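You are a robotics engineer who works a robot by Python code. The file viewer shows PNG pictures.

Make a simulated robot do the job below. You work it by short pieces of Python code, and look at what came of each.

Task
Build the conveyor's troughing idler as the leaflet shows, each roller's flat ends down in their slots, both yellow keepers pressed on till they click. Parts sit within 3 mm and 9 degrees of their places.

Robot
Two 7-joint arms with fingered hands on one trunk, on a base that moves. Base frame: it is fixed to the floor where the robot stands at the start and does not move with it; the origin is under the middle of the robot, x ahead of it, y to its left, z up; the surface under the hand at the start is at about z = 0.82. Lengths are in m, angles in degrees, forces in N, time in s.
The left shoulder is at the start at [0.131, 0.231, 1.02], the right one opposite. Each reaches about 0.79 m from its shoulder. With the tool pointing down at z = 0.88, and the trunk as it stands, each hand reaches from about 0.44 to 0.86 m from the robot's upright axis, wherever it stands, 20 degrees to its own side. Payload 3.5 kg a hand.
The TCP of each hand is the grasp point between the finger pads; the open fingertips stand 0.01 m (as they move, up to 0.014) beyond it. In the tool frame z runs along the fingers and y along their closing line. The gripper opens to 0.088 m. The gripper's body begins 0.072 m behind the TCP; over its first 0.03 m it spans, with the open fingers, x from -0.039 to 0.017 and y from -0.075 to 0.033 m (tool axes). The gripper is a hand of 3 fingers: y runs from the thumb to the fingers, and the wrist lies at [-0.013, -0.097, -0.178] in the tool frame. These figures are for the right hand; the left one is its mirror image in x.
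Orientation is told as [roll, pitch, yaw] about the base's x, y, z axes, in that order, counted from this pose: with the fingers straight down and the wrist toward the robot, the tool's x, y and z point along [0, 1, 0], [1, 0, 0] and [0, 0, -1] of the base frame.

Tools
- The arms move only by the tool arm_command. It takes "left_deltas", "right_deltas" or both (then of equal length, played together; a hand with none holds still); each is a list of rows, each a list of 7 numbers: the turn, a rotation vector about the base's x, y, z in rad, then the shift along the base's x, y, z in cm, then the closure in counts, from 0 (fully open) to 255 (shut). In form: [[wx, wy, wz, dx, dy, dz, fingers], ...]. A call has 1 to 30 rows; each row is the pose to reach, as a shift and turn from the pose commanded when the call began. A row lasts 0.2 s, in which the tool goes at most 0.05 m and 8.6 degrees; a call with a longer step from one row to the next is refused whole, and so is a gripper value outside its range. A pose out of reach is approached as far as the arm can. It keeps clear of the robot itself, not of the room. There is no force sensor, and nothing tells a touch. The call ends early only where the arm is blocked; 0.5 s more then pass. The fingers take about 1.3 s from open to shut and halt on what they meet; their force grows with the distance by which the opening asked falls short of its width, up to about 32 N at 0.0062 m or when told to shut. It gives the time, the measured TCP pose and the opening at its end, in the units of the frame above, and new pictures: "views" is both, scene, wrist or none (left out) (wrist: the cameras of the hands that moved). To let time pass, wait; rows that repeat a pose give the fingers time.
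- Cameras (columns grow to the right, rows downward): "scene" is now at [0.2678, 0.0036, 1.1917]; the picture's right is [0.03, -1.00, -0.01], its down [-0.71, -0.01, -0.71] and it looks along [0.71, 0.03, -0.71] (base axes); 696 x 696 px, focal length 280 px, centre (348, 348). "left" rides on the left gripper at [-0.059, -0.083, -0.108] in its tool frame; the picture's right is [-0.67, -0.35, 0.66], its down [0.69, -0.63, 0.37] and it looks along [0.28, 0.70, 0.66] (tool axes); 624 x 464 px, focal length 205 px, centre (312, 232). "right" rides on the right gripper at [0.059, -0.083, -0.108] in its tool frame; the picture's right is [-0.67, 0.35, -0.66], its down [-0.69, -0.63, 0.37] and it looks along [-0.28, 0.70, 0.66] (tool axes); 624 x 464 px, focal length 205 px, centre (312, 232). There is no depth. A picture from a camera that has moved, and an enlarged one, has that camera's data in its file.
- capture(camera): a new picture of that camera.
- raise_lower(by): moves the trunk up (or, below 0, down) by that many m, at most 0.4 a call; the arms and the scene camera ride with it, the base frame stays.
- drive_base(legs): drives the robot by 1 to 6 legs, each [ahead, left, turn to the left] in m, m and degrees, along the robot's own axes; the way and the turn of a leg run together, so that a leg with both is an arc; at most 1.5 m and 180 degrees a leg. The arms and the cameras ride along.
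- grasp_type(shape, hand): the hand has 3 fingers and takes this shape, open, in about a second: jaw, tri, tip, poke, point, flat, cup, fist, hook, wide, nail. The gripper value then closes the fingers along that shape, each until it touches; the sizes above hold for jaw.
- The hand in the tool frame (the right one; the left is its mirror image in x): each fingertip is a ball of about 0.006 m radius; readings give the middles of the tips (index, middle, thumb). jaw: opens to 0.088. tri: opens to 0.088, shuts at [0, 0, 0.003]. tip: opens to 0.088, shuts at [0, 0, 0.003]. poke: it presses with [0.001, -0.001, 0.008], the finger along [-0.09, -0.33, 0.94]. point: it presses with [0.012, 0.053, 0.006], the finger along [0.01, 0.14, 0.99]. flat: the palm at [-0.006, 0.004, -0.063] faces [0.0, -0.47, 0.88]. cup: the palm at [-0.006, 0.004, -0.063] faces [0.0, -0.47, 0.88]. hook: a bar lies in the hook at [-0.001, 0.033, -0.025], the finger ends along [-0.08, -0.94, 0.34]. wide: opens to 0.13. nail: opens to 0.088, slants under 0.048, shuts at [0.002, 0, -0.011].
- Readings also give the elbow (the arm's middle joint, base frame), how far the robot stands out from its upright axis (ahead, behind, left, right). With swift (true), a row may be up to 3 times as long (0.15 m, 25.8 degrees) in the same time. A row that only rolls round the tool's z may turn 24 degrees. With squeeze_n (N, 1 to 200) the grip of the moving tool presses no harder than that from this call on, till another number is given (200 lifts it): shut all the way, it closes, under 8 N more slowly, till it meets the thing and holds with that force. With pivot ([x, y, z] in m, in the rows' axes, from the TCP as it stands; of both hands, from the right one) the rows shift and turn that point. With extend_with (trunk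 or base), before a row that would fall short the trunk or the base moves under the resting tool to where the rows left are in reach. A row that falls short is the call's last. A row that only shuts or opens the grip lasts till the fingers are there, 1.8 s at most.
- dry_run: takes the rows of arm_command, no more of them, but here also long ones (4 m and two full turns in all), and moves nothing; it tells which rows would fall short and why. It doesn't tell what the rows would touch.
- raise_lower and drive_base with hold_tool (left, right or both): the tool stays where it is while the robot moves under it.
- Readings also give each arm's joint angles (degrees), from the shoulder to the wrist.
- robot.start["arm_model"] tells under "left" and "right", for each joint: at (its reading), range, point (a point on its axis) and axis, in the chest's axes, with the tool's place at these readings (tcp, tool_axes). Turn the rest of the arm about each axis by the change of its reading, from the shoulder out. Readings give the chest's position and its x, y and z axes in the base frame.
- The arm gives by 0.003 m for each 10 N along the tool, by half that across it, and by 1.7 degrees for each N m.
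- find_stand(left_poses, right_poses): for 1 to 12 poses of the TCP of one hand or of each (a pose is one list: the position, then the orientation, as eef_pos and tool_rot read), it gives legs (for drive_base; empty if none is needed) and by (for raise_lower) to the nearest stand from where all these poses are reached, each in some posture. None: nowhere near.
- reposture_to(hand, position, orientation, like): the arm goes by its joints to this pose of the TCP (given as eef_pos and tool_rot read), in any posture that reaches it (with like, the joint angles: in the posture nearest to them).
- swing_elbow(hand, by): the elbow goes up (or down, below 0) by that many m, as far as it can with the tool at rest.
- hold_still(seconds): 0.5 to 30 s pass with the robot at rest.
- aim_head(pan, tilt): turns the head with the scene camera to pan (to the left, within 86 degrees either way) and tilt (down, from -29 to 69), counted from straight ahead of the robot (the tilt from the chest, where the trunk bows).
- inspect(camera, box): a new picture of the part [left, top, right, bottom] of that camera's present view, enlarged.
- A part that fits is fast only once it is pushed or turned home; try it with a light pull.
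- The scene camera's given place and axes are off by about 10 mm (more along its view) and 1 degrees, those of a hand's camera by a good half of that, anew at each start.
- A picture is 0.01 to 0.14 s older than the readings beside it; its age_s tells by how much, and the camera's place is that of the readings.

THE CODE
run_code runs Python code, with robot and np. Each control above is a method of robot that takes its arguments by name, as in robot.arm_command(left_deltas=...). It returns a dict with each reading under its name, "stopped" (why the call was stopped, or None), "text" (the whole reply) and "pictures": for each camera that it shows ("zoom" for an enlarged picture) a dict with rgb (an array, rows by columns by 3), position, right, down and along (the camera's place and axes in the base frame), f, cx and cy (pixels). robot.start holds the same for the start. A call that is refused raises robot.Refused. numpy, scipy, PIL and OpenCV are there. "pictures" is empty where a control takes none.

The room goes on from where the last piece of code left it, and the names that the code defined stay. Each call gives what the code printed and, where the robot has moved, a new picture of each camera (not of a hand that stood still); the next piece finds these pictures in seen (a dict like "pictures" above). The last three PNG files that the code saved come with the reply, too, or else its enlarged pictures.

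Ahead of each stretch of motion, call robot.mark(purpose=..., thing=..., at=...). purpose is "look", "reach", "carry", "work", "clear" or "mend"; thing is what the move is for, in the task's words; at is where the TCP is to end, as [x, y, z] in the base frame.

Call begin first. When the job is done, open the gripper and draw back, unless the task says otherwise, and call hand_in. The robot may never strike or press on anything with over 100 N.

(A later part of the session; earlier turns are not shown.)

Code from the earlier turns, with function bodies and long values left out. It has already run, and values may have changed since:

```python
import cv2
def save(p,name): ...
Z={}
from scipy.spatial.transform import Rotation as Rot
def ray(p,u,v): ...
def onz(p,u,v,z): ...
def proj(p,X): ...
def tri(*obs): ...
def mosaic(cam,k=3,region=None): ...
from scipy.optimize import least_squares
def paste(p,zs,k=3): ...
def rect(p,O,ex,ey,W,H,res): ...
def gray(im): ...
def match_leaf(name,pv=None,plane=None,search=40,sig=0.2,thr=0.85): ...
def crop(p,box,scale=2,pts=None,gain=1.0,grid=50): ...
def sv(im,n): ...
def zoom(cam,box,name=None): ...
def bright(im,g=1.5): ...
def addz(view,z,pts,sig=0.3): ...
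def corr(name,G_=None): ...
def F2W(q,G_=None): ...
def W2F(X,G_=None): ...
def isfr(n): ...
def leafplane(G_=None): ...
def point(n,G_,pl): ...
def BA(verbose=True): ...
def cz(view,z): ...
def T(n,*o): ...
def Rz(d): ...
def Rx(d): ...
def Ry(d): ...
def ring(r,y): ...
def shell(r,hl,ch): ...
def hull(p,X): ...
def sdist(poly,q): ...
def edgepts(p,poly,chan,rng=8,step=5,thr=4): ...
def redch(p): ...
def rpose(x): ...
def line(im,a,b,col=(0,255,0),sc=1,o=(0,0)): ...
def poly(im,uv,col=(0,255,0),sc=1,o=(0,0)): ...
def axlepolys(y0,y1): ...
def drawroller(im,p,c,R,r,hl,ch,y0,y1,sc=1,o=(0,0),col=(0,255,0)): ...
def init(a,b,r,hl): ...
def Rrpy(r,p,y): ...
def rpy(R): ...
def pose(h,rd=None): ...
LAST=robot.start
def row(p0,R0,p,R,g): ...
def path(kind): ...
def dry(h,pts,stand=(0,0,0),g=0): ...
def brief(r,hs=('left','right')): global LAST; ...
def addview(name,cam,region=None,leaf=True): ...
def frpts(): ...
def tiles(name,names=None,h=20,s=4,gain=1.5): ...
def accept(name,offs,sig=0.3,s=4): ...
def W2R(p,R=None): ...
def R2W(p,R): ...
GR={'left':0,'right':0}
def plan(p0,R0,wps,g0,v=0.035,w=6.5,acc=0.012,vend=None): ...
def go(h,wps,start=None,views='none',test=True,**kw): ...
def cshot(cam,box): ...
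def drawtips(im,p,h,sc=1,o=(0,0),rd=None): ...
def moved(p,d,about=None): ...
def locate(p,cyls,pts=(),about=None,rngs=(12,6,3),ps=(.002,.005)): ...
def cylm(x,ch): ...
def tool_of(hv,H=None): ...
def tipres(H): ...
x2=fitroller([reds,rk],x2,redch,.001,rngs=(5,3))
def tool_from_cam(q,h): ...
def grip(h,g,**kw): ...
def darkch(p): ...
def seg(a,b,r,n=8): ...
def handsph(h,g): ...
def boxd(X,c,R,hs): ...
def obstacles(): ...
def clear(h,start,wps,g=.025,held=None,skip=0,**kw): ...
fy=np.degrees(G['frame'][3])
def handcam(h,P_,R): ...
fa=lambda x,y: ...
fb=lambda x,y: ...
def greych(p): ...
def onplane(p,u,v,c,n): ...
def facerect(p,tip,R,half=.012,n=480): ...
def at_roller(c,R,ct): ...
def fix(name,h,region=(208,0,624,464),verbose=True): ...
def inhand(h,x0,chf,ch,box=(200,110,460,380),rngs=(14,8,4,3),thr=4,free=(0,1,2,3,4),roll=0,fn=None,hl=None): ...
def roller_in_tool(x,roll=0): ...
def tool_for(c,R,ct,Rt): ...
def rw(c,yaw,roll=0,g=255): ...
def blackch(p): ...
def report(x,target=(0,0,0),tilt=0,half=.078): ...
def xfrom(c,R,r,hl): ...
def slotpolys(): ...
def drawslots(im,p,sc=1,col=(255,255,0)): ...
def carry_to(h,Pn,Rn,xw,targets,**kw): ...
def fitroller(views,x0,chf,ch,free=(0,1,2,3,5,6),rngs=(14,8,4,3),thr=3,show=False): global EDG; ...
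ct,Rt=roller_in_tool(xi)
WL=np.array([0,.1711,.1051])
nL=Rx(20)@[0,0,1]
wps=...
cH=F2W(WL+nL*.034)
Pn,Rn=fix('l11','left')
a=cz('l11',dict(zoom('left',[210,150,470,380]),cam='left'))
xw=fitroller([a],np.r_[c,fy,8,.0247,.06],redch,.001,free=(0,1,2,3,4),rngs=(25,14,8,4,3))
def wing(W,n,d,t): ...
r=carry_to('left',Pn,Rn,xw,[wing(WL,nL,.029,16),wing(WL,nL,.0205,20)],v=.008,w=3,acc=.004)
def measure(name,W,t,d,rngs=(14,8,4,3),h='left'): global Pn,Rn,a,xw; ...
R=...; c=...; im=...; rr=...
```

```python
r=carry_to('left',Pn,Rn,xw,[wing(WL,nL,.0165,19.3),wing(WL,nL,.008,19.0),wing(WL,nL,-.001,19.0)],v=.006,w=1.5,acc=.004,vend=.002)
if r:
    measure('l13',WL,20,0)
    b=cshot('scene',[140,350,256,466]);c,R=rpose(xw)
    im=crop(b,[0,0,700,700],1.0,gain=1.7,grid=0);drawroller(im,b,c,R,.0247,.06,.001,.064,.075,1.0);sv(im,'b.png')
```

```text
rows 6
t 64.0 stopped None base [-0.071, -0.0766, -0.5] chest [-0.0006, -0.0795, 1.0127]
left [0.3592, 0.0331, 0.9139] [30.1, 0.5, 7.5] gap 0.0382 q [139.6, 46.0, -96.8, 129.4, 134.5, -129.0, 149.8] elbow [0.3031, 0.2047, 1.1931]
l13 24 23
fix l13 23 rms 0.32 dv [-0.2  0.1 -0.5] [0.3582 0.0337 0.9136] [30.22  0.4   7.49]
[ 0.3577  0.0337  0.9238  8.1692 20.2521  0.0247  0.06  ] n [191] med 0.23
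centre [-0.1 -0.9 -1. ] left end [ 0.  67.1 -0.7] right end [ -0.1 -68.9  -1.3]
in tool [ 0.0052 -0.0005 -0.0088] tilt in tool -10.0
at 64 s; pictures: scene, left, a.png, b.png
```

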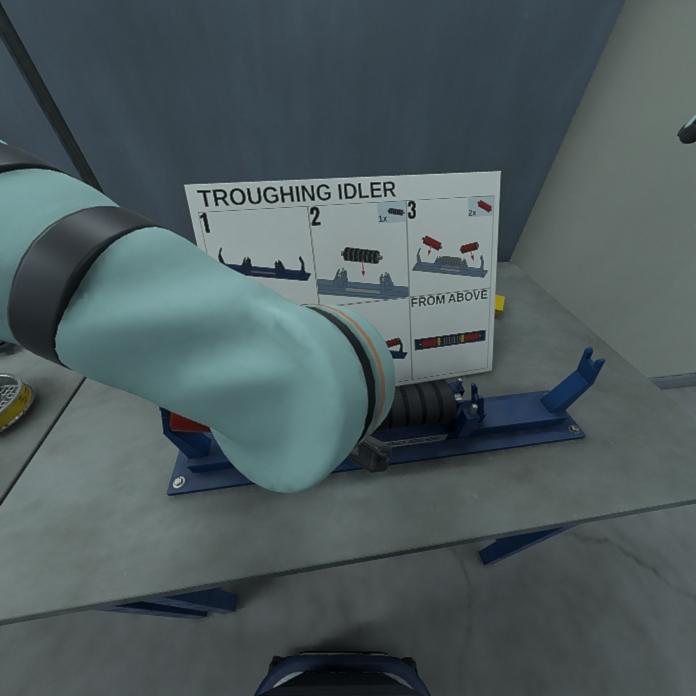

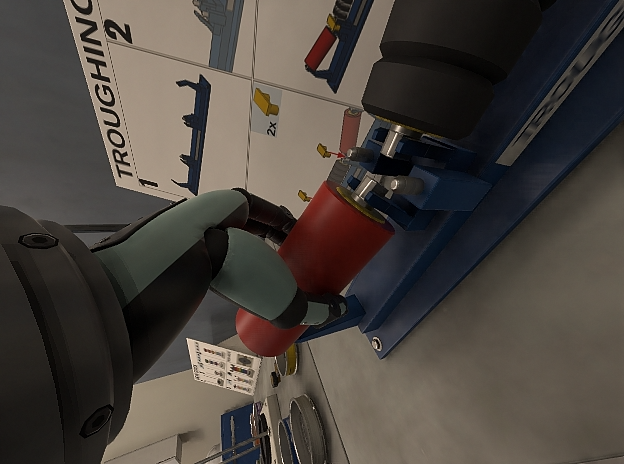

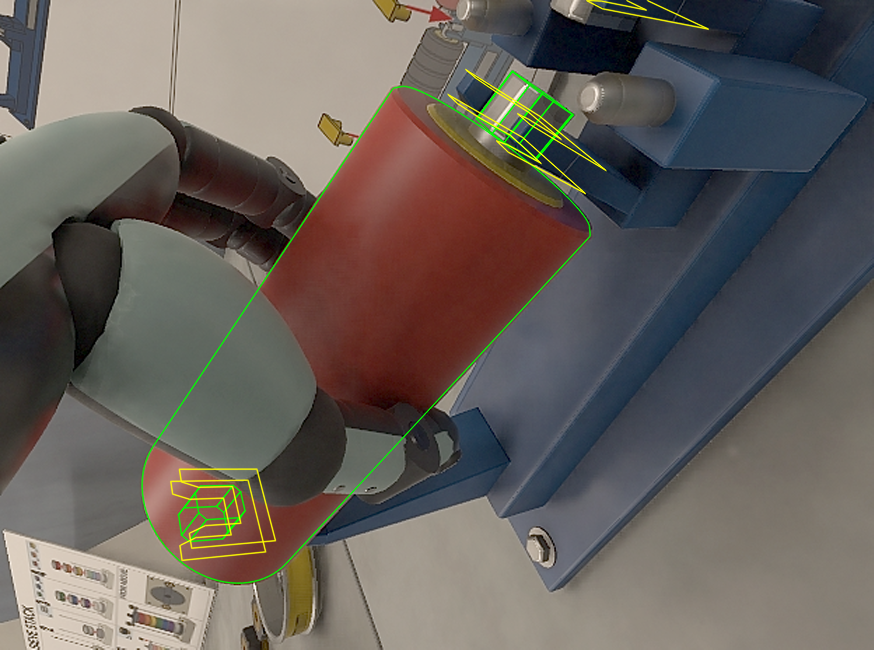

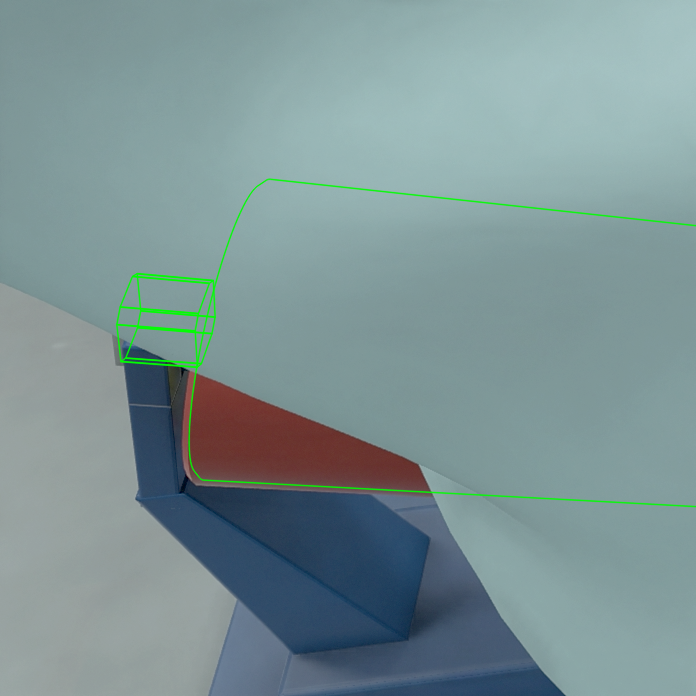

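```python
Rg=Rrpy(0,0,10.6);ctR=np.array([-.0003,.0002,-.0092])
pg=x2[:3]-Rg@ctR;pre=pg+[0,0,.05]
wps=[(Pn-Rn[:,2]*.052,Rn,66),(np.array([.39,.05,1.0]),Rrpy(17,0,8),66),(np.array([.445,.17,1.0]),Rrpy(6,0,9),66),(np.array([.56,.255,.965]),Rg,66),(pre+[-.025,-.002,.025],Rg,66),(pre,Rg,66)]
clear('left',(Pn,Rn),wps+[(pg,Rg,66)],g=.033)
robot.mark(purpose='clear',thing='left wing roller',at=list(wps[0][0]))
r=grip('left',60)
robot.mark(purpose='reach',thing='red wing roller (far one)',at=list(pg))
r=go('left',wps,start=(Pn,Rn),v=.04,acc=.009,vend=.007);print(pre)
```

```text
55 {'leaf': (np.float64(0.039), 17, 8), 'table': (np.float64(0.014), 54, 0), 'wall': (np.float64(0.025), 50, 13), 'outerL': (np.float64(0.031), 15, 0), 'innerL': (np.float64(0.03), 1, 8)}
t 65.4 stopped None base [-0.071, -0.0766, -0.5] chest [-0.001, -0.0797, 1.0127]
left [0.3592, 0.0333, 0.9134] [30.1, 0.5, 7.4] gap 0.0675 q [139.4, 46.1, -96.8, 129.4, 134.3, -128.9, 149.7] elbow [0.3036, 0.2013, 1.1919]
[[-0.005, 0.0385, 0.0032], [0.0093, 0.0403, 0.0032], [0.0001, -0.0408, 0.0025]]
rows 19
t 70.3 stopped None base [-0.071, -0.0766, -0.5] chest [-0.0001, -0.0787, 1.0069]
left [0.7207, 0.269, 0.8962] [0.0, -0.1, 10.5] gap 0.0652 q [103.0, 53.1, -64.1, 39.6, 93.7, -75.0, 42.9] elbow [0.3347, 0.2833, 1.0361]
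[0.718  0.2723 0.8964]
at 70 s; pictures: scene, left
```

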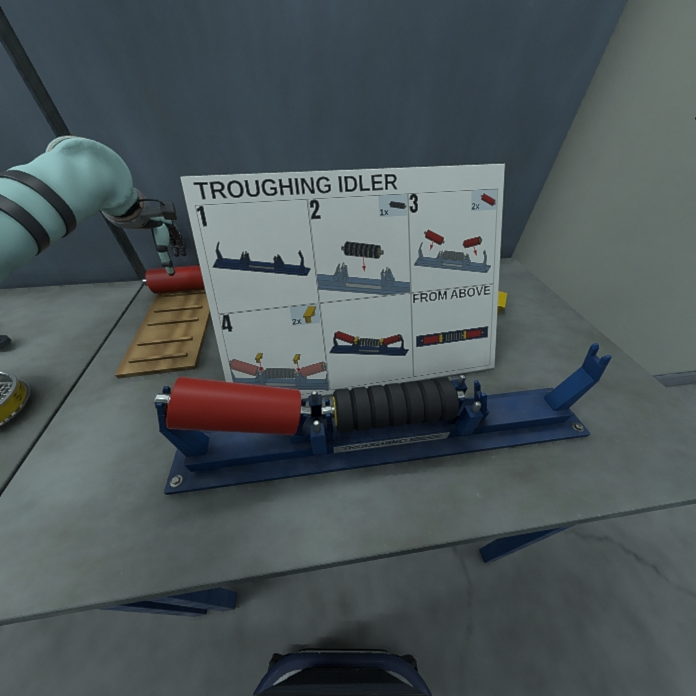

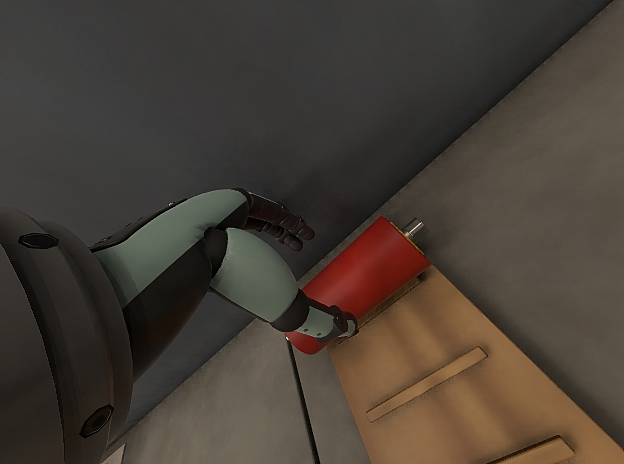

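```python
xi,q=inhand('left',[-.002,.003,-.04,0,0,.0247,.06],redch,.001,box=(250,150,480,370),fn='a.png',thr=3,free=(0,1,2,3),rngs=(14,8,4,3))
Pt,Rn=R2W(*pose('left'));ct,Rt=roller_in_tool(xi);Pn=x2[:3]-Rn@ct;print(Pn,Pt)
if np.linalg.norm(Pn-Pt)<.004:
    ctR=np.array([-.0002,.0002,-.0092]);pg=x2[:3]-Rg@ctR
    r=go('left',[(pg,Rg,66)],start=(Pn,Rn),v=.02,acc=.006);print(pg)
    xi,q=inhand('left',[0,0,.009,0,0,.0247,.06],redch,.001,fn='b.png',thr=3)
```

```text
[-0.0019  0.0015 -0.04   -0.1175  0.      0.0247  0.06  ] n [197] med 0.02
[0.7204 0.2709 0.8956] [0.72   0.2698 0.8962]
rows 5
t 71.8 stopped None base [-0.071, -0.0766, -0.5] chest [-0.001, -0.0787, 1.0096]
left [0.7185, 0.272, 0.8493] [-0.1, 0.0, 10.5] gap 0.0652 q [97.9, 53.4, -66.3, 42.4, 91.7, -68.4, 43.6] elbow [0.329, 0.2938, 1.019]
[0.718  0.2722 0.8464]
[-0.0004 -0.0012  0.0084 -0.4443 -0.5084  0.0247  0.06  ] n [193] med 0.24
at 72 s; pictures: scene, left, a.png, b.png
```

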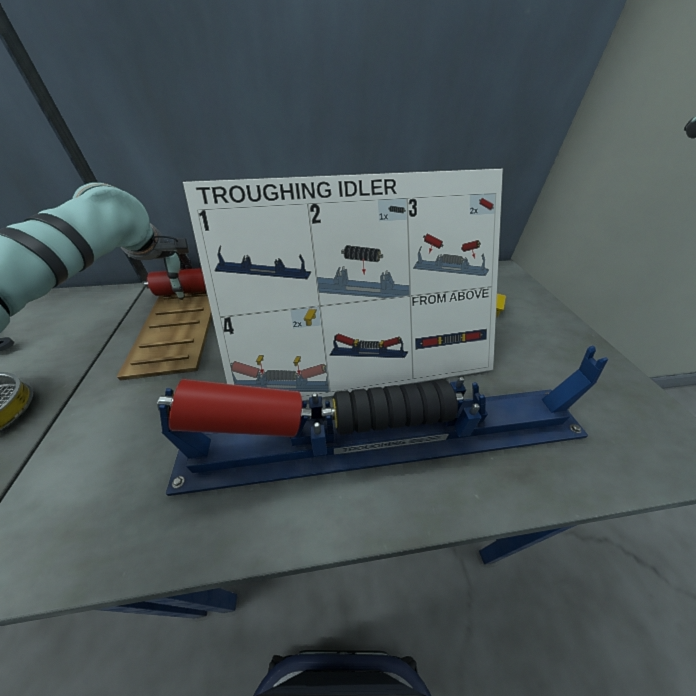

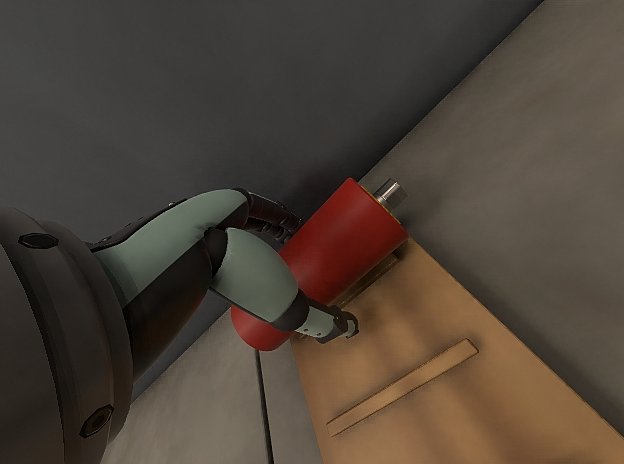

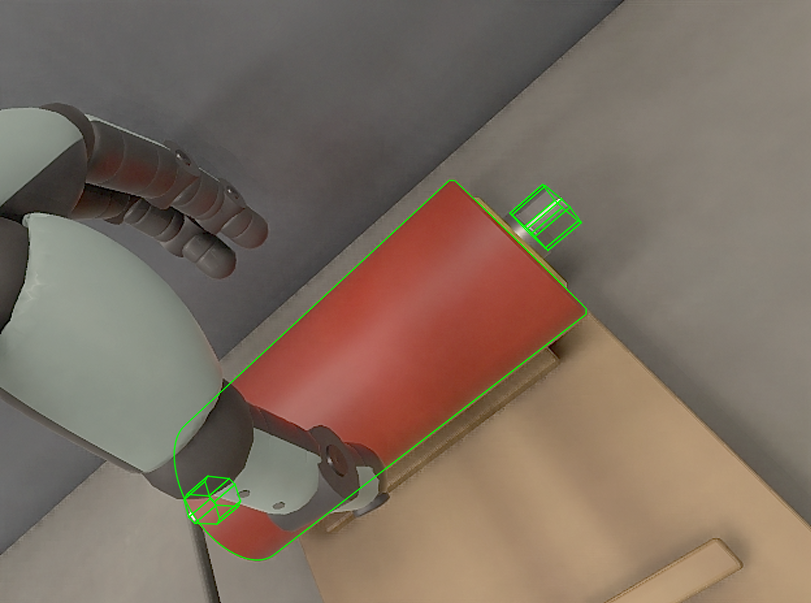

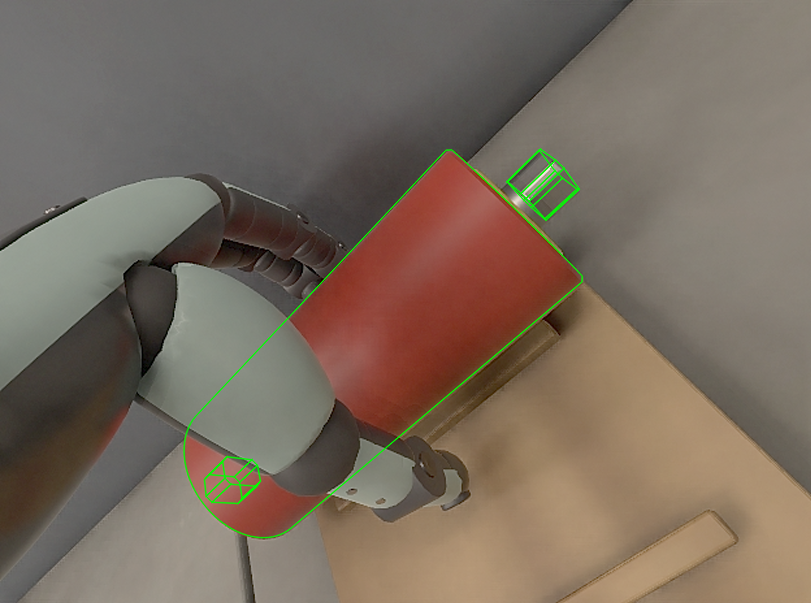

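```python
d=Rg@[-.0019,0,.0006]*100
r=robot.arm_command(left_deltas=[[0,0,0,*d,72],[0,0,0,*d,76],[0,0,0,*d,255]],squeeze_n=16,views='none');GR['left']=255;brief(r,('left',));print(r['left_fingertips'])
xi,q=inhand('left',xi,redch,.001,fn='a.png',thr=3)
Pt,Rn=R2W(*pose('left'));ct,Rt=roller_in_tool(xi);Pn=x2[:3]-Rn@ct;print(Pn,Pt)
WR=np.array([0,-.1711,.1045]);nR=Rx(-20)@[0,0,1];c=x2[:3].copy()
heldR=[(cc+ct,rr) for cc,rr in seg((-.038,0,0),(.038,0,0),.026)+seg((-.068,0,0),(.068,0,0),.008)+seg((-.05,.015,.0),(.05,.015,0),.012)+seg((-.05,0,.015),(.05,0,.015),.012)]
wps=[rw(c+[-.003,0,.03],10.6,0),rw([.64,.262,.935],10.5,0),rw([.50,.225,.99],10,0),rw([.405,.12,1.025],9,0),rw([.385,-.05,1.02],fy,-2),rw([.39,-.19,1.005],fy,-10),rw(F2W(WR+nR*.064),fy,-18),rw(F2W(WR+nR*.036),fy,-19)]
clear('left',(Pn,Rn),wps,g=.021,held=heldR)
rows=plan(*W2R(Pn,Rn),[W2R(p,R)+(g,) for p,R,g in wps],255,v=.036,w=5,acc=.008,vend=.006);print(len(rows),robot.dry_run(left_deltas=rows)['text'],rpy(wps[-1][1]),[w[0] for w in wps])
```

```text
t 74.0 stopped None base [-0.071, -0.0766, -0.5] chest [-0.0006, -0.0785, 1.0095]
left [0.7175, 0.2707, 0.8458] [-0.1, 0.0, 10.5] gap 0.0392 q [97.7, 53.6, -66.4, 43.2, 91.4, -68.4, 44.3] elbow [0.328, 0.2928, 1.0153]
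[[-0.0055, 0.0256, 0.0029], [0.0101, 0.0261, 0.0031], [0.0001, -0.0274, 0.002]]
[-0.0004  0.0002  0.0102  0.0177 -0.4396  0.0247  0.06  ] n [191] med 0.24
[0.7187 0.2719 0.8454] [0.7168 0.2715 0.8458]
73 {'leaf': (np.float64(0.035), 25, 42), 'table': (np.float64(0.02), 0, 58), 'wall': (np.float64(0.037), 0, 13), 'outerL': (np.float64(0.043), 42, 65), 'outerR': (np.float64(0.003), 72, 58), 'innerR': (np.float64(0.006), 72, 65)}
28 left hand would fall short: row 25, 26, 27, 28 (row 25: the arm would meet the other arm; short by 0.008 m and 1.0 degrees; another posture of the arm reaches the last pose; with extend_with the robot looks for a place from which the rows are in reach)
left fingertips at the last pose, as now bent (base frame): [[0.43, -0.3, 0.949], [0.429, -0.286, 0.944], [0.378, -0.303, 0.948]] [-18.5604  -0.0056   8.2218] [array([0.7157, 0.272 , 0.8754]), array([0.6404, 0.2619, 0.9248]), array([0.5004, 0.2249, 0.9798]), array([0.4054, 0.1199, 1.0148]), array([ 0.3855, -0.0505,  1.0098]), array([ 0.3907, -0.1919,  0.995 ]), array([ 0.4043, -0.2861,  0.975 ]), array([ 0.4056, -0.2957,  0.9488])]
at 74 s; pictures: scene, left, a.png
```

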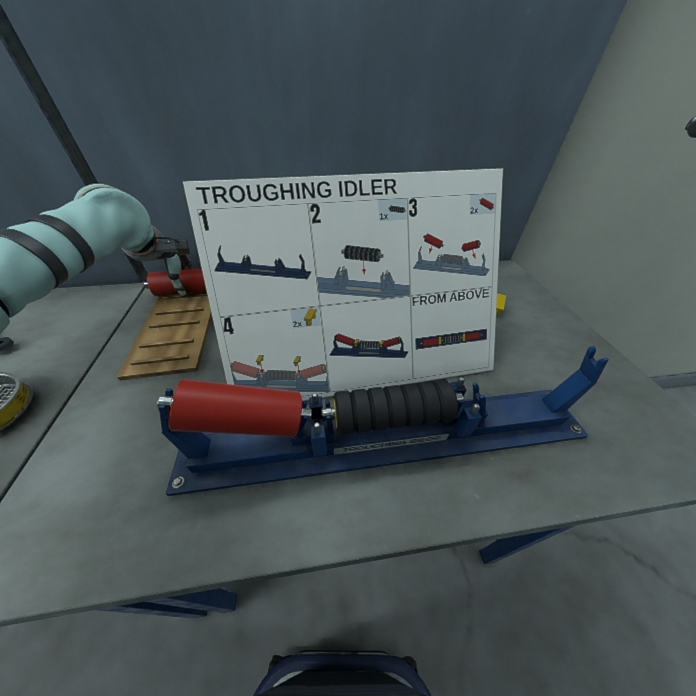

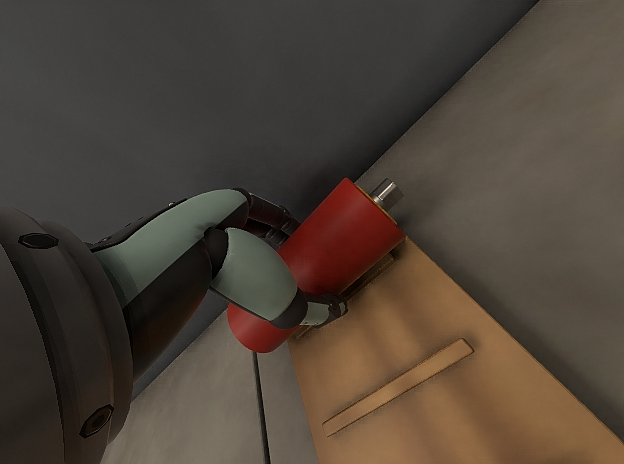

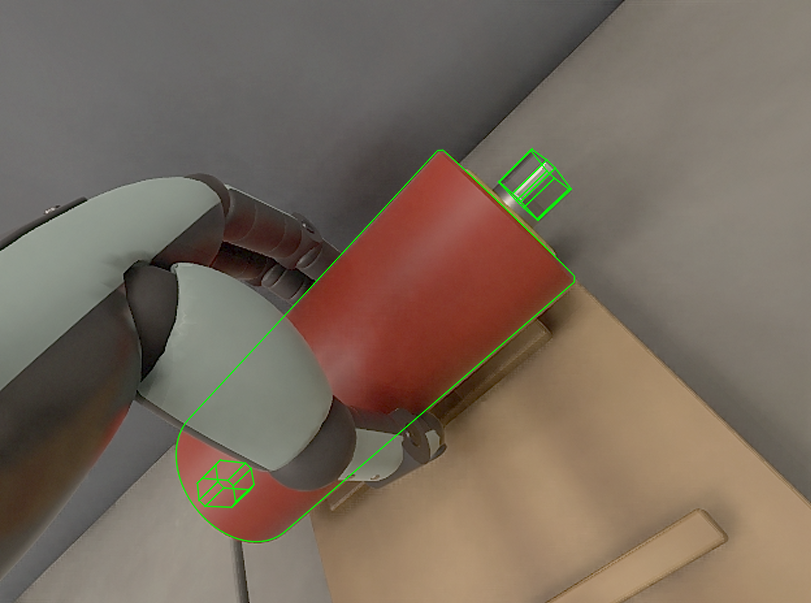

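```python
Pr,Rr=R2W(*pose('right'))
wr=[(np.array([.46,-.41,1.12]),Rrpy(0,0,6),0),(np.array([.60,-.45,1.0]),Rrpy(0,0,14),0)]
clear('right',(Pr,Rr),wr,g=.044)
rows_r=plan(*W2R(Pr,Rr),[W2R(p,R)+(g,) for p,R,g in wr],0,v=.025,acc=.006)
rows_r+= [rows_r[-1]]*(len(rows)-len(rows_r))
print(robot.dry_run(left_deltas=rows,right_deltas=rows_r)['text'])
p0,R0_=W2R(Pn,Rn)
ext=[row(p0,R0_,*W2R(*w[:2]),255) for w in [wps[3],wps[5],wps[6],rw(F2W(WR),fy,-20),rw(F2W(WR),fy,-30),rw(F2W(WR+nR*.08),fy,-20)]]
print(robot.dry_run(left_deltas=ext,right_deltas=[rows_r[-1]]*len(ext))['text'])
```

```text
31 {}
right hand would fall short: row 6, 7, 8, 9, 10, 11, 12, 13, 14, 15, 16, 17, 18, 19, 20, 21, 22, 23, 24, 25, 26, 27, 28 (row 6: joint 1, 7 at its end (1 is at the shoulder); short by 0.019 m and 1.0 degrees; another posture of the arm reaches the last pose; with extend_with the robot looks for a place from which the rows are in reach)
left fingertips at the last pose, as now bent (base frame): [[0.43, -0.3, 0.949], [0.429, -0.286, 0.944], [0.378, -0.303, 0.948]]
right fingertips at the last pose, as now bent (base frame): [[0.645, -0.436, 1.0], [0.649, -0.449, 0.998], [0.55, -0.465, 1.0]]
right hand would fall short: row 1, 2, 3, 4, 5, 6 (row 1: joint 1, 7 at its end (1 is at the shoulder); short by 0.151 m and 6.0 degrees; another posture of the arm reaches the last pose; with extend_with the robot looks for a place from which the rows are in reach)
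left fingertips at the last pose, as now bent (base frame): [[0.428, -0.285, 0.99], [0.427, -0.271, 0.985], [0.376, -0.288, 0.99]]
right fingertips at the last pose, as now bent (base frame): [[0.645, -0.436, 1.0], [0.649, -0.449, 0.998], [0.55, -0.465, 1.0]]
at 74 s; pictures: scene
```

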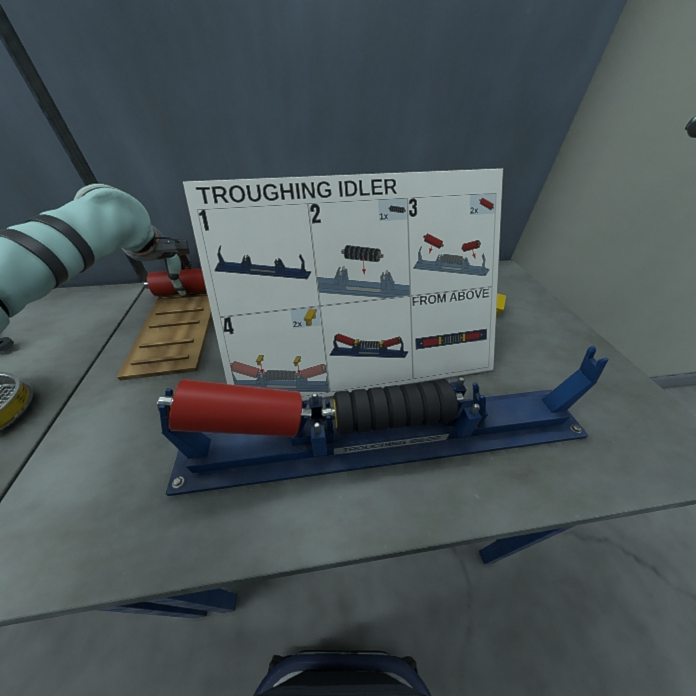

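```python
AM=robot.start['arm_model']
def chest(rd=None):
    rd=rd or LAST;return np.array(rd['chest position']),np.array(rd['chest axes']).T
def FK(h,q,ch=None):
    m=AM[h];C,Rc_=ch or chest();R=np.eye(3);t=np.zeros(3);pts=[]
    for i in range(7):
        ax=np.array(m['axis'][i]);ax/=np.linalg.norm(ax);p=np.array(m['point'][i]);pts.append(C+Rc_@(R@p+t))
        Q=Rot.from_rotvec(ax*np.radians(q[i]-m['at'][i])).as_matrix();t=R@(p-Q@p)+t;R=R@Q
    return C+Rc_@(R@np.array(m['tcp'])+t),Rc_@R@np.array(m['tool_axes']).T,np.array(pts)
for h in('left','right'):
    p,R,pts=FK(h,LAST[h+'_joint angles']);print(h,p,rpy(R),LAST[h+'_eef_pos'],pts[3])
def IK(h,p,R,q0,ch=None,w=1e-4):
    rg=np.array(AM[h]['range']);q0=np.clip(np.array(q0,float),rg[:,0]+1,rg[:,1]-1)
    def f(q):
        a,B,_=FK(h,q,ch);return np.r_[(a-p)*10,Rot.from_matrix(B@R.T).as_rotvec()*2,(q-q0)*w]
    s=least_squares(f,q0,bounds=(rg[:,0],rg[:,1]));return s.x,np.abs(s.fun[:6]).max()
qr=np.array(LAST['right_joint angles'])
for nm,p,e in [('here',Pr,(0,0,0)),('aside',[.45,-.48,1.1],(0,0,0)),('look',[.6,-.45,1.0],(0,0,10)),('pick',[.68,-.4,.85],(0,0,0)),('pick',[.68,-.4,.85],(0,0,-40)),('kR',F2W([0,-.092,.095]),(0,0,fy)),('kL',F2W([0,.092,.095]),(0,0,fy))]:
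    for q0 in(qr,[110,75,-55,100,120,-110,100]):
        q,err=IK('right',np.array(p),Rrpy(*e),q0);print(nm,e,np.round(q),round(err,3),end=' | ')
    print()
```

```text
left [0.7141 0.2698 0.8503] [-0.1353 -0.2514 10.5394] [0.7175, 0.2707, 0.8458] [0.3299 0.2909 1.0155]
right [ 0.3417 -0.2849  1.1652] [ 0.0476 -0.0228 -0.2477] [0.347, -0.2833, 1.1629] [ 0.1848 -0.5304  1.186 ]
here (0, 0, 0) [ 142.   84.  -61.  114. -125.  135. -166.] 0.0 | here (0, 0, 0) [ 144.   84.  -62.  114.  155. -134.  114.] 0.0 | 
aside (0, 0, 0) [ 170.  104. -121.  104. -114.   93. -172.] 0.216 | aside (0, 0, 0) [ 107.  102.  -49.   96.  131. -109.   60.] 0.0 | 
look (0, 0, 10) [ 146.   82. -126.   85.  -90.   53. -172.] 0.207 | look (0, 0, 10) [ 95.  76. -45.  73. 112. -94.  37.] 0.0 | 
pick (0, 0, 0) [  98.   62.  -74.   61. -118.   64. -172.] 0.0 | pick (0, 0, 0) [ 92.  60. -59.  61.  91. -71.  43.] 0.0 | 
pick (0, 0, -40) [ 100.   54.  -72.   58. -150.   91. -137.] 0.0 | pick (0, 0, -40) [100.  54. -71.  58.  84. -92.  97.] 0.0 | 
kR (0, 0, np.float64(8.238665668142401)) [ 102.   77.  -61.  139. -140.  101. -132.] 0.0 | kR (0, 0, np.float64(8.238665668142401)) [  99.   76.  -56.  138.  104. -104.  111.] 0.0 | 
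kL (0, 0, np.float64(8.238665668142401)) [ 116.   38.  -68.  123. -155.  122. -122.] 0.0 | kL (0, 0, np.float64(8.238665668142401)) [ 121.   39.  -73.  123.  108. -114.  140.] 0.0 |
at 74 s; pictures: none, as the robot has not moved
```

```python
kr=cshot('right',[285,220,325,250]);sv(crop(kr,[0,0,700,700],1.0,gain=1.4),'a.png')
rk0=cz('r0',Z['rk0']);l2=corr('l2');sv(crop(l2,[1230,0,1380,150],4,gain=1.5),'b.png')
for uv in[(292,131),(322,112),(331,127),(301,147)]: print(onz(rk0,*uv,.84))
for tgt,q0 in(([.45,-.48,1.1],[107,102,-49,96,131,-109,60]),([.40,-.45,1.14],[120,102,-49,96,131,-109,60])):
    q1,_=IK('right',np.array(tgt),Rrpy(0,0,0),q0);print(np.round(q1))
    for t in np.linspace(0,1,11):
        p,R,pts=FK('right',qr+(q1-qr)*t);print('  ',round(t,1),p,np.round(R[:,2],2),pts[5])
```

```text
[ 0.657  -0.3758  0.84  ]
[ 0.7065 -0.4005  0.84  ]
[ 0.6995 -0.4198  0.84  ]
[ 0.6495 -0.3944  0.84  ]
[ 107.  102.  -49.   96.  131. -109.   60.]
   0.0 [ 0.3417 -0.2849  1.1652] [ 0.  0. -1.] [ 0.2446 -0.2973  1.343 ]
   0.1 [ 0.3374 -0.2336  1.1703] [-0.11  0.36 -0.93] [ 0.2617 -0.3151  1.3401]
   0.2 [ 0.3202 -0.1804  1.2097] [-0.29  0.73 -0.62] [ 0.2777 -0.3335  1.3359]
   0.3 [ 0.3113 -0.1551  1.2876] [-0.38  0.93 -0.05] [ 0.2925 -0.3526  1.3307]
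   0.4 [ 0.3349 -0.1785  1.3782] [-0.21  0.79  0.57] [ 0.306  -0.3721  1.3246]
   0.5 [ 0.3959 -0.2479  1.4374] [0.2  0.37 0.91] [ 0.3179 -0.392   1.3177]
   0.6 [ 0.4726 -0.3378  1.432 ] [ 0.66 -0.11  0.74] [ 0.3283 -0.4121  1.3102]
   0.7 [ 0.5302 -0.4161  1.3623] [ 0.9  -0.4   0.18] [ 0.337  -0.4324  1.3023]
   0.8 [ 0.5438 -0.4627  1.2594] [ 0.79 -0.41 -0.45] [ 0.3441 -0.4526  1.2941]
   0.9 [ 0.5111 -0.4787  1.1634] [ 0.43 -0.22 -0.88] [ 0.3494 -0.4728  1.2859]
   1.0 [ 0.45 -0.48  1.1 ] [ 0. -0. -1.] [ 0.3531 -0.4927  1.2779]
[ 121.  103.  -53.  102.  141. -121.   73.]
   0.0 [ 0.3417 -0.2849  1.1652] [ 0.  0. -1.] [ 0.2446 -0.2973  1.343 ]
   0.1 [ 0.3323 -0.229   1.1749] [-0.1   0.37 -0.92] [ 0.2545 -0.3131  1.3424]
   0.2 [ 0.3065 -0.1717  1.2206] [-0.29  0.75 -0.6 ] [ 0.2637 -0.3293  1.3412]
   0.3 [ 0.2875 -0.1461  1.3063] [-0.39  0.92 -0.  ] [ 0.272  -0.3457  1.3394]
   0.4 [ 0.3036 -0.172   1.4032] [-0.22  0.74  0.63] [ 0.2795 -0.3623  1.3372]
   0.5 [ 0.361  -0.2421  1.464 ] [0.22 0.3  0.93] [ 0.286  -0.3791  1.3345]
   0.6 [ 0.4358 -0.3266  1.4563] [ 0.7  -0.15  0.7 ] [ 0.2915 -0.396   1.3315]
   0.7 [ 0.4901 -0.3941  1.3846] [ 0.92 -0.37  0.1 ] [ 0.296  -0.4128  1.3283]
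   0.8 [ 0.4983 -0.4304  1.2843] [ 0.79 -0.33 -0.52] [ 0.2994 -0.4296  1.3249]
   0.9 [ 0.4609 -0.4431  1.1954] [ 0.41 -0.16 -0.9 ] [ 0.3018 -0.4462  1.3214]
   1.0 [ 0.4  -0.45  1.14] [ 0. -0. -1.] [ 0.3031 -0.4627  1.3179]
at 74 s; pictures: a.png, b.png
```

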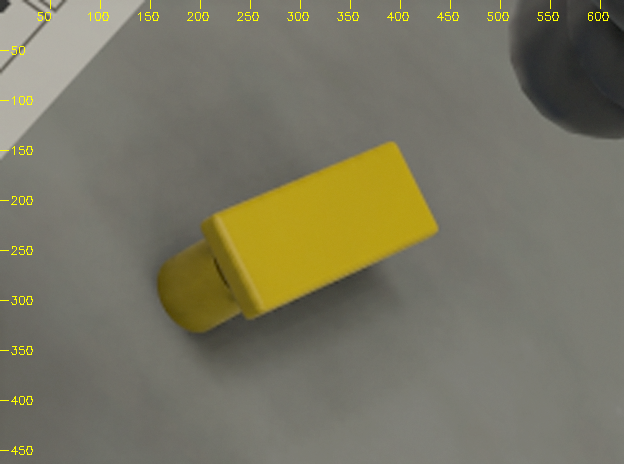

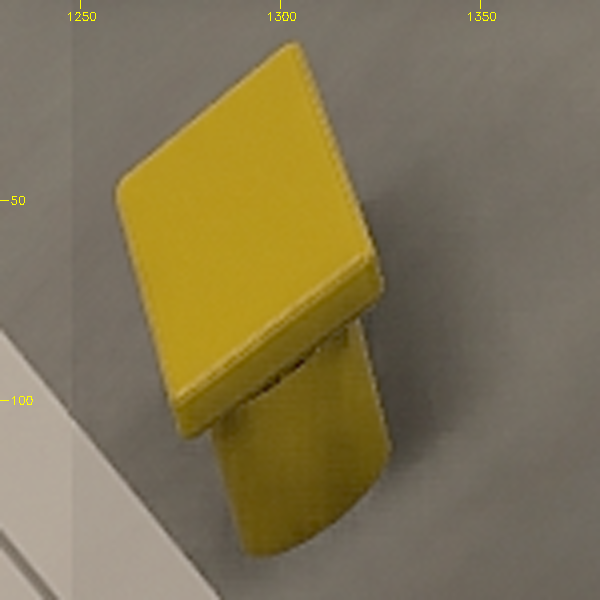

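```python
for p,e in [([.52,-.52,1.0],(0,0,-35)),([.52,-.52,1.0],(0,0,-45)),([.56,-.52,.97],(0,0,-30)),([.56,-.5,.97],(15,0,-30)),([.56,-.5,.97],(25,0,-25)),([.58,-.5,.95],(25,0,-15)),([.58,-.52,.95],(0,0,-26))]:
    wr=[(np.array([.42,-.42,1.10]),Rrpy(e[0]/2,0,e[2]*.7),0),(np.array(p),Rrpy(*e),0)]
    rr_=plan(*W2R(Pr,Rr),[W2R(a,R)+(g,) for a,R,g in wr],0,v=.025,acc=.006);n=len(rr_);rr_+=[rr_[-1]]*(len(rows)-len(rr_))
    hc=handcam('right',np.array(p),Rrpy(*e))
    print(p,e,n,robot.dry_run(left_deltas=rows,right_deltas=rr_)['text'].split('\n')[0][:230]);clear('right',(Pr,Rr),wr,g=.044)
    print('   cam',hc['position'],[proj(hc,X).round().tolist() for X in([.68,-.4,.84],[.72,-.3,.84],[.72,-.15,.84],[.405,-.305,.925])])
```

```text
[0.52, -0.52, 1.0] (0, 0, -35) 17 every row is in reach
29 {}
   cam [ 0.4829 -0.4226  1.1103] [[134.0, 160.0], [11.0, 85.0], [-486.0, -107.0], [-2004.0, 1553.0]]
[0.52, -0.52, 1.0] (0, 0, -45) 17 every row is in reach
31 {}
   cam [ 0.5004 -0.4176  1.1103] [[97.0, 167.0], [-82.0, 92.0], [-1161.0, -176.0], [-1733.0, 1951.0]]
[0.56, -0.52, 0.97] (0, 0, -30) 19 every row is in reach
33 {}
   cam [ 0.5146 -0.4262  1.0803] [[143.0, 170.0], [16.0, 83.0], [-535.0, -159.0], [2424.0, -1109.0]]
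[0.56, -0.5, 0.97] (15, 0, -30) 18 every row is in reach
32 {}
   cam [ 0.4993 -0.4326  1.0917] [[186.0, 214.0], [97.0, 170.0], [-134.0, 117.0], [-2667.0, 2629.0]]
[0.56, -0.5, 0.97] (25, 0, -25) 18 every row is in reach
32 {}
   cam [ 0.4846 -0.4577  1.0947] [[211.0, 231.0], [142.0, 198.0], [-2.0, 173.0], [-976.0, 1183.0]]
[0.58, -0.5, 0.95] (25, 0, -15) 20 every row is in reach
34 {}
   cam [ 0.4984 -0.4714  1.0747] [[225.0, 226.0], [165.0, 186.0], [44.0, 149.0], [-1953.0, 1431.0]]
[0.58, -0.52, 0.95] (0, 0, -26) 20 every row is in reach
35 {}
   cam [ 0.5281 -0.4296  1.0603] [[150.0, 170.0], [24.0, 74.0], [-529.0, -201.0], [1245.0, -342.0]]
at 74 s; pictures: scene
```

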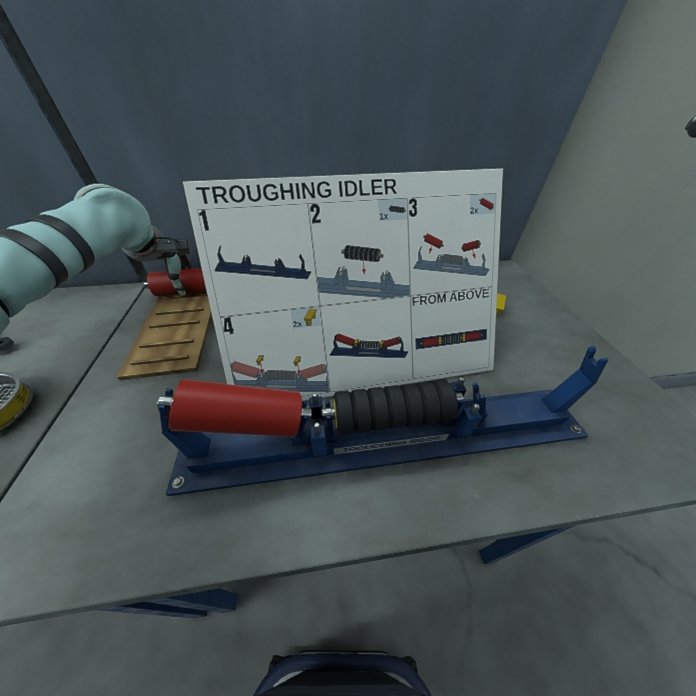

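```python
wr=[(np.array([.42,-.42,1.10]),Rrpy(12,0,-13),0),(np.array([.60,-.49,.945]),Rrpy(25,0,-18),0)]
rr_=plan(*W2R(Pr,Rr),[W2R(a,R)+(g,) for a,R,g in wr],0,v=.025,acc=.006);rr_+=[rr_[-1]]*(len(rows)-len(rr_))
t=robot.dry_run(left_deltas=rows,right_deltas=rr_)['text'];print(t)
if 'every row' in t:
    robot.mark(purpose='carry',thing='red wing roller to the right wing',at=list(rw(F2W(WR),fy,-20)[0]))
    r=robot.arm_command(left_deltas=rows,right_deltas=rr_,views='none');brief(r);print(wps[-1][0],r['left_fingertips'])
```

```text
every row is in reach
left fingertips at the last pose, as now bent (base frame): [[0.43, -0.3, 0.949], [0.429, -0.286, 0.944], [0.378, -0.303, 0.948]]
right fingertips at the last pose, as now bent (base frame): [[0.647, -0.503, 0.947], [0.644, -0.514, 0.94], [0.551, -0.477, 0.946]]
t 80.8 stopped None base [-0.071, -0.0766, -0.5] chest [0.0002, -0.0803, 1.0062]
left [0.4038, -0.2975, 0.9481] [-18.3, 0.3, 8.6] gap 0.0369 q [133.2, 13.4, -76.9, 85.8, 102.4, -102.2, 150.7] elbow [0.3195, 0.0468, 1.1244]
right [0.5977, -0.4926, 0.9466] [25.1, 0.1, -18.1] gap 0.0878 q [99.1, 92.2, -72.6, 81.0, -94.8, 59.4, -156.4] elbow [0.1876, -0.573, 1.0785]
[ 0.4056 -0.2957  0.9488] [[-0.0056, 0.0231, 0.0028], [0.0103, 0.0249, 0.0026], [-0.0005, -0.0244, 0.0024]]
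at 81 s; pictures: scene, right, left
```

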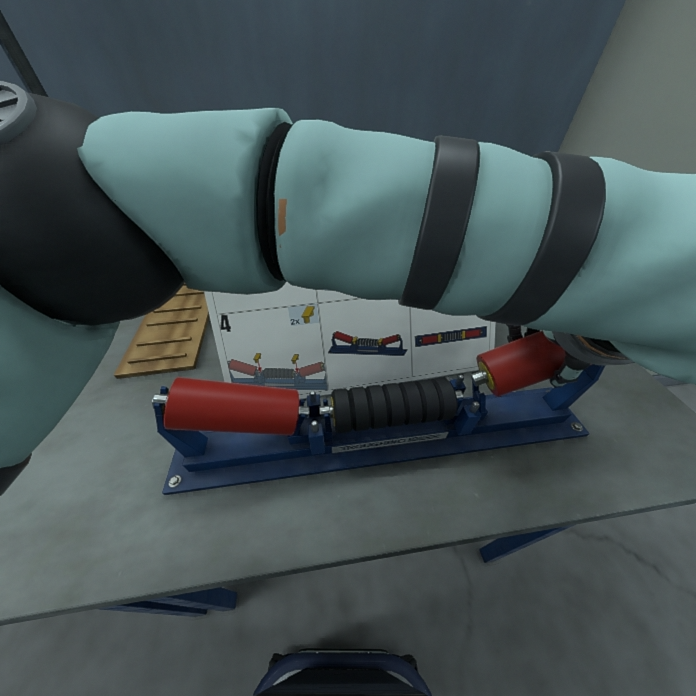

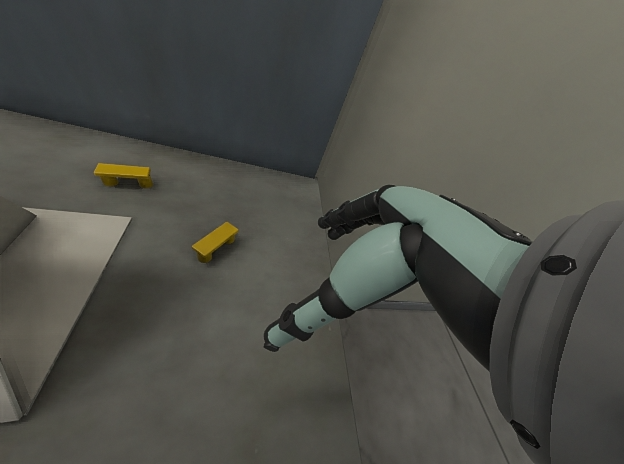

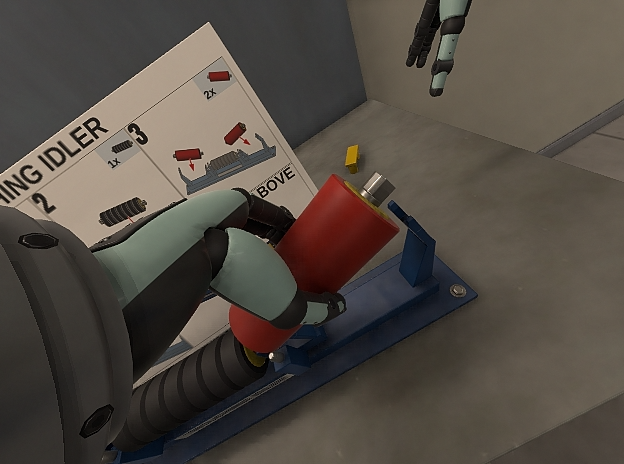

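```python
Pn,Rn=fix('l14','left',(0,0,520,400));fix('s5','scene',(200,280,630,500))
a=cz('l14',dict(zoom('left',[210,150,470,380]),cam='left'));b=cz('s5',dict(zoom('scene',[455,315,571,431]),cam='scene'))
c=Pn+Rn@ct
xw=fitroller([a],np.r_[c,fy,-25,.0247,.06],redch,.001,free=(0,1,2,3,4),rngs=(25,14,8,4,3));report(xw,WR,-20,.068)
xw=fitroller([a,b],xw,redch,.001,free=(0,1,2,3,4),rngs=(6,4,3));report(xw,WR,-20,.068)
c,R=rpose(xw);print('in tool',Rn.T@(c-Pn))
for p,fn in((a,'a.png'),(b,'b.png')):
    im=crop(p,[0,0,700,700],1.4,gain=1.7,grid=0);drawroller(im,p,c,R,.0247,.06,.001,.064,.075,1.4);drawslots(im,p,1.4);sv(im,fn)
```

```text
l14 26 26
fix l14 26 rms 0.31 dv [ 1.2 -0.4 -0.3] [ 0.4032 -0.2977  0.9483] [-18.16   0.29   8.64]
s5 20 17
scene dv [ 0.2691 -0.1887  0.3228] [ 0.034   0.0323 -0.0258]
[  0.4026  -0.2904   0.9581   8.2136 -24.5009   0.0247   0.06  ] n [195] med 0.23
centre [-1.8  2.2 36.5] left end [-1.8 70.  31.2] right end [ -1.8 -65.6  41.9]
[  0.4027  -0.2901   0.9578   8.1169 -24.6512   0.0247   0.06  ] n [191, 201] med 0.28
centre [-1.7  2.6 36.4] left end [-1.5 70.4 30.8] right end [ -1.8 -65.2  41.9]
in tool [ 0.0042  0.0006 -0.0114]
at 81 s; pictures: a.png, b.png
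```

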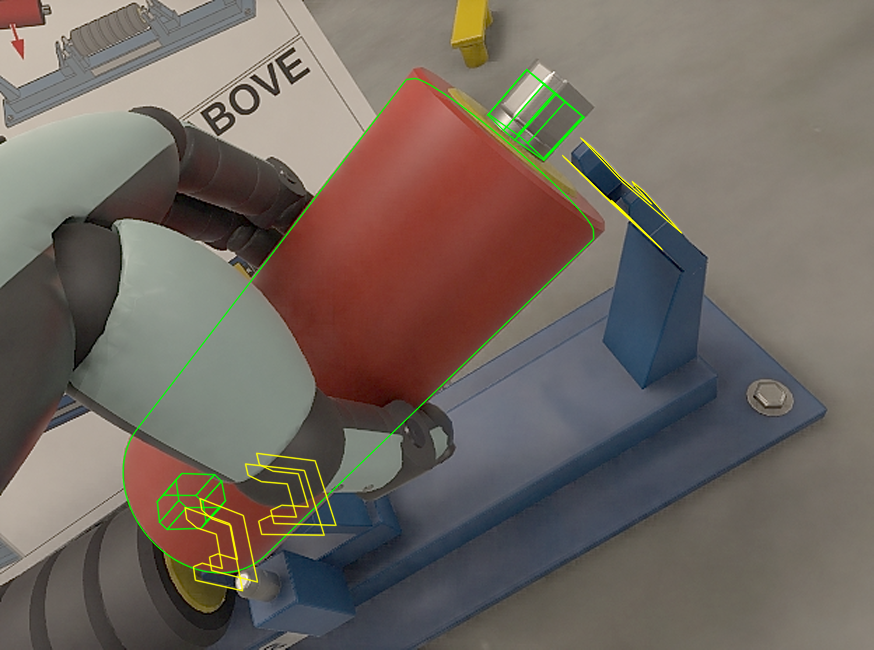

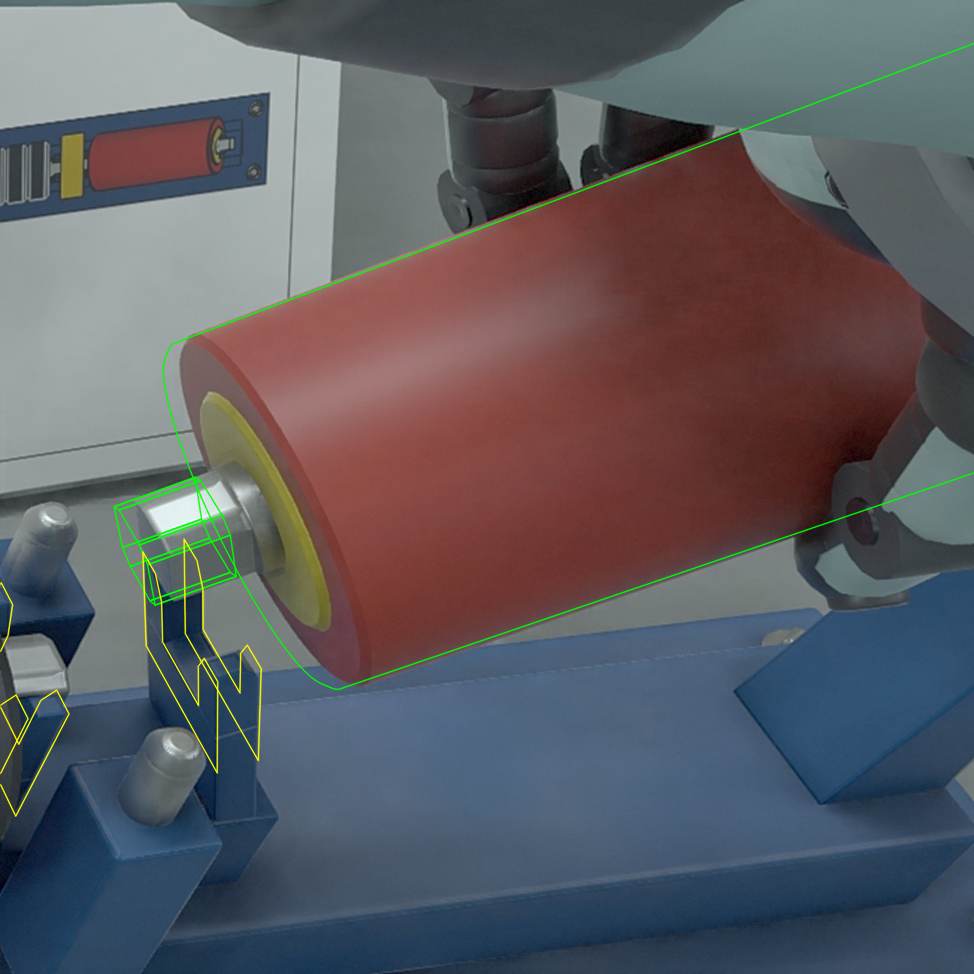

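```python
redch_hi=redch
def redch(p):
    im=cv2.GaussianBlur(p['rgb'].astype(np.float32),(0,0),0.8);lo=0.09 if p['cam']!='scene' else 0.02
    return 200*np.clip((im[...,0]-im[...,1])/(im[...,0]+im[...,1]+8),lo,lo+.14)
x0=xw.copy();x0[:3]-=R[:,1]*.003;x0[5]=.025
xw=fitroller([a],x0,redch,.001,free=(0,1,2,3,4),rngs=(8,4,3));report(xw,WR,-20,.068)
xw=fitroller([a,b],xw,redch,.001,free=(0,1,2,3,4,5,6),rngs=(6,4,3));report(xw,WR,-20,.068)
c,R=rpose(xw);print('in tool',Rn.T@(c-Pn))
for p,fn in((a,'a.png'),(b,'b.png')):
    im=crop(p,[0,0,700,700],1.2,gain=1.7,grid=0);drawroller(im,p,c,R,xw[5],xw[6],.001,.064,.075,1.2);sv(im,fn)
```

```text
[  0.4024  -0.2922   0.9597   8.9621 -23.6227   0.025    0.06  ] n [214] med 0.26
centre [-2.3  0.  37.5] left end [-3.1 67.9 33.2] right end [ -1.5 -67.8  41.8]
[  0.4024  -0.292    0.9597   8.6795 -23.7901   0.0249   0.0602] n [217, 243] med 0.42
centre [-2.3  0.2 37.5] left end [-2.7 68.  33. ] right end [ -1.8 -67.7  42. ]
in tool [ 0.0019  0.     -0.0126]
at 81 s; pictures: a.png, b.png
```

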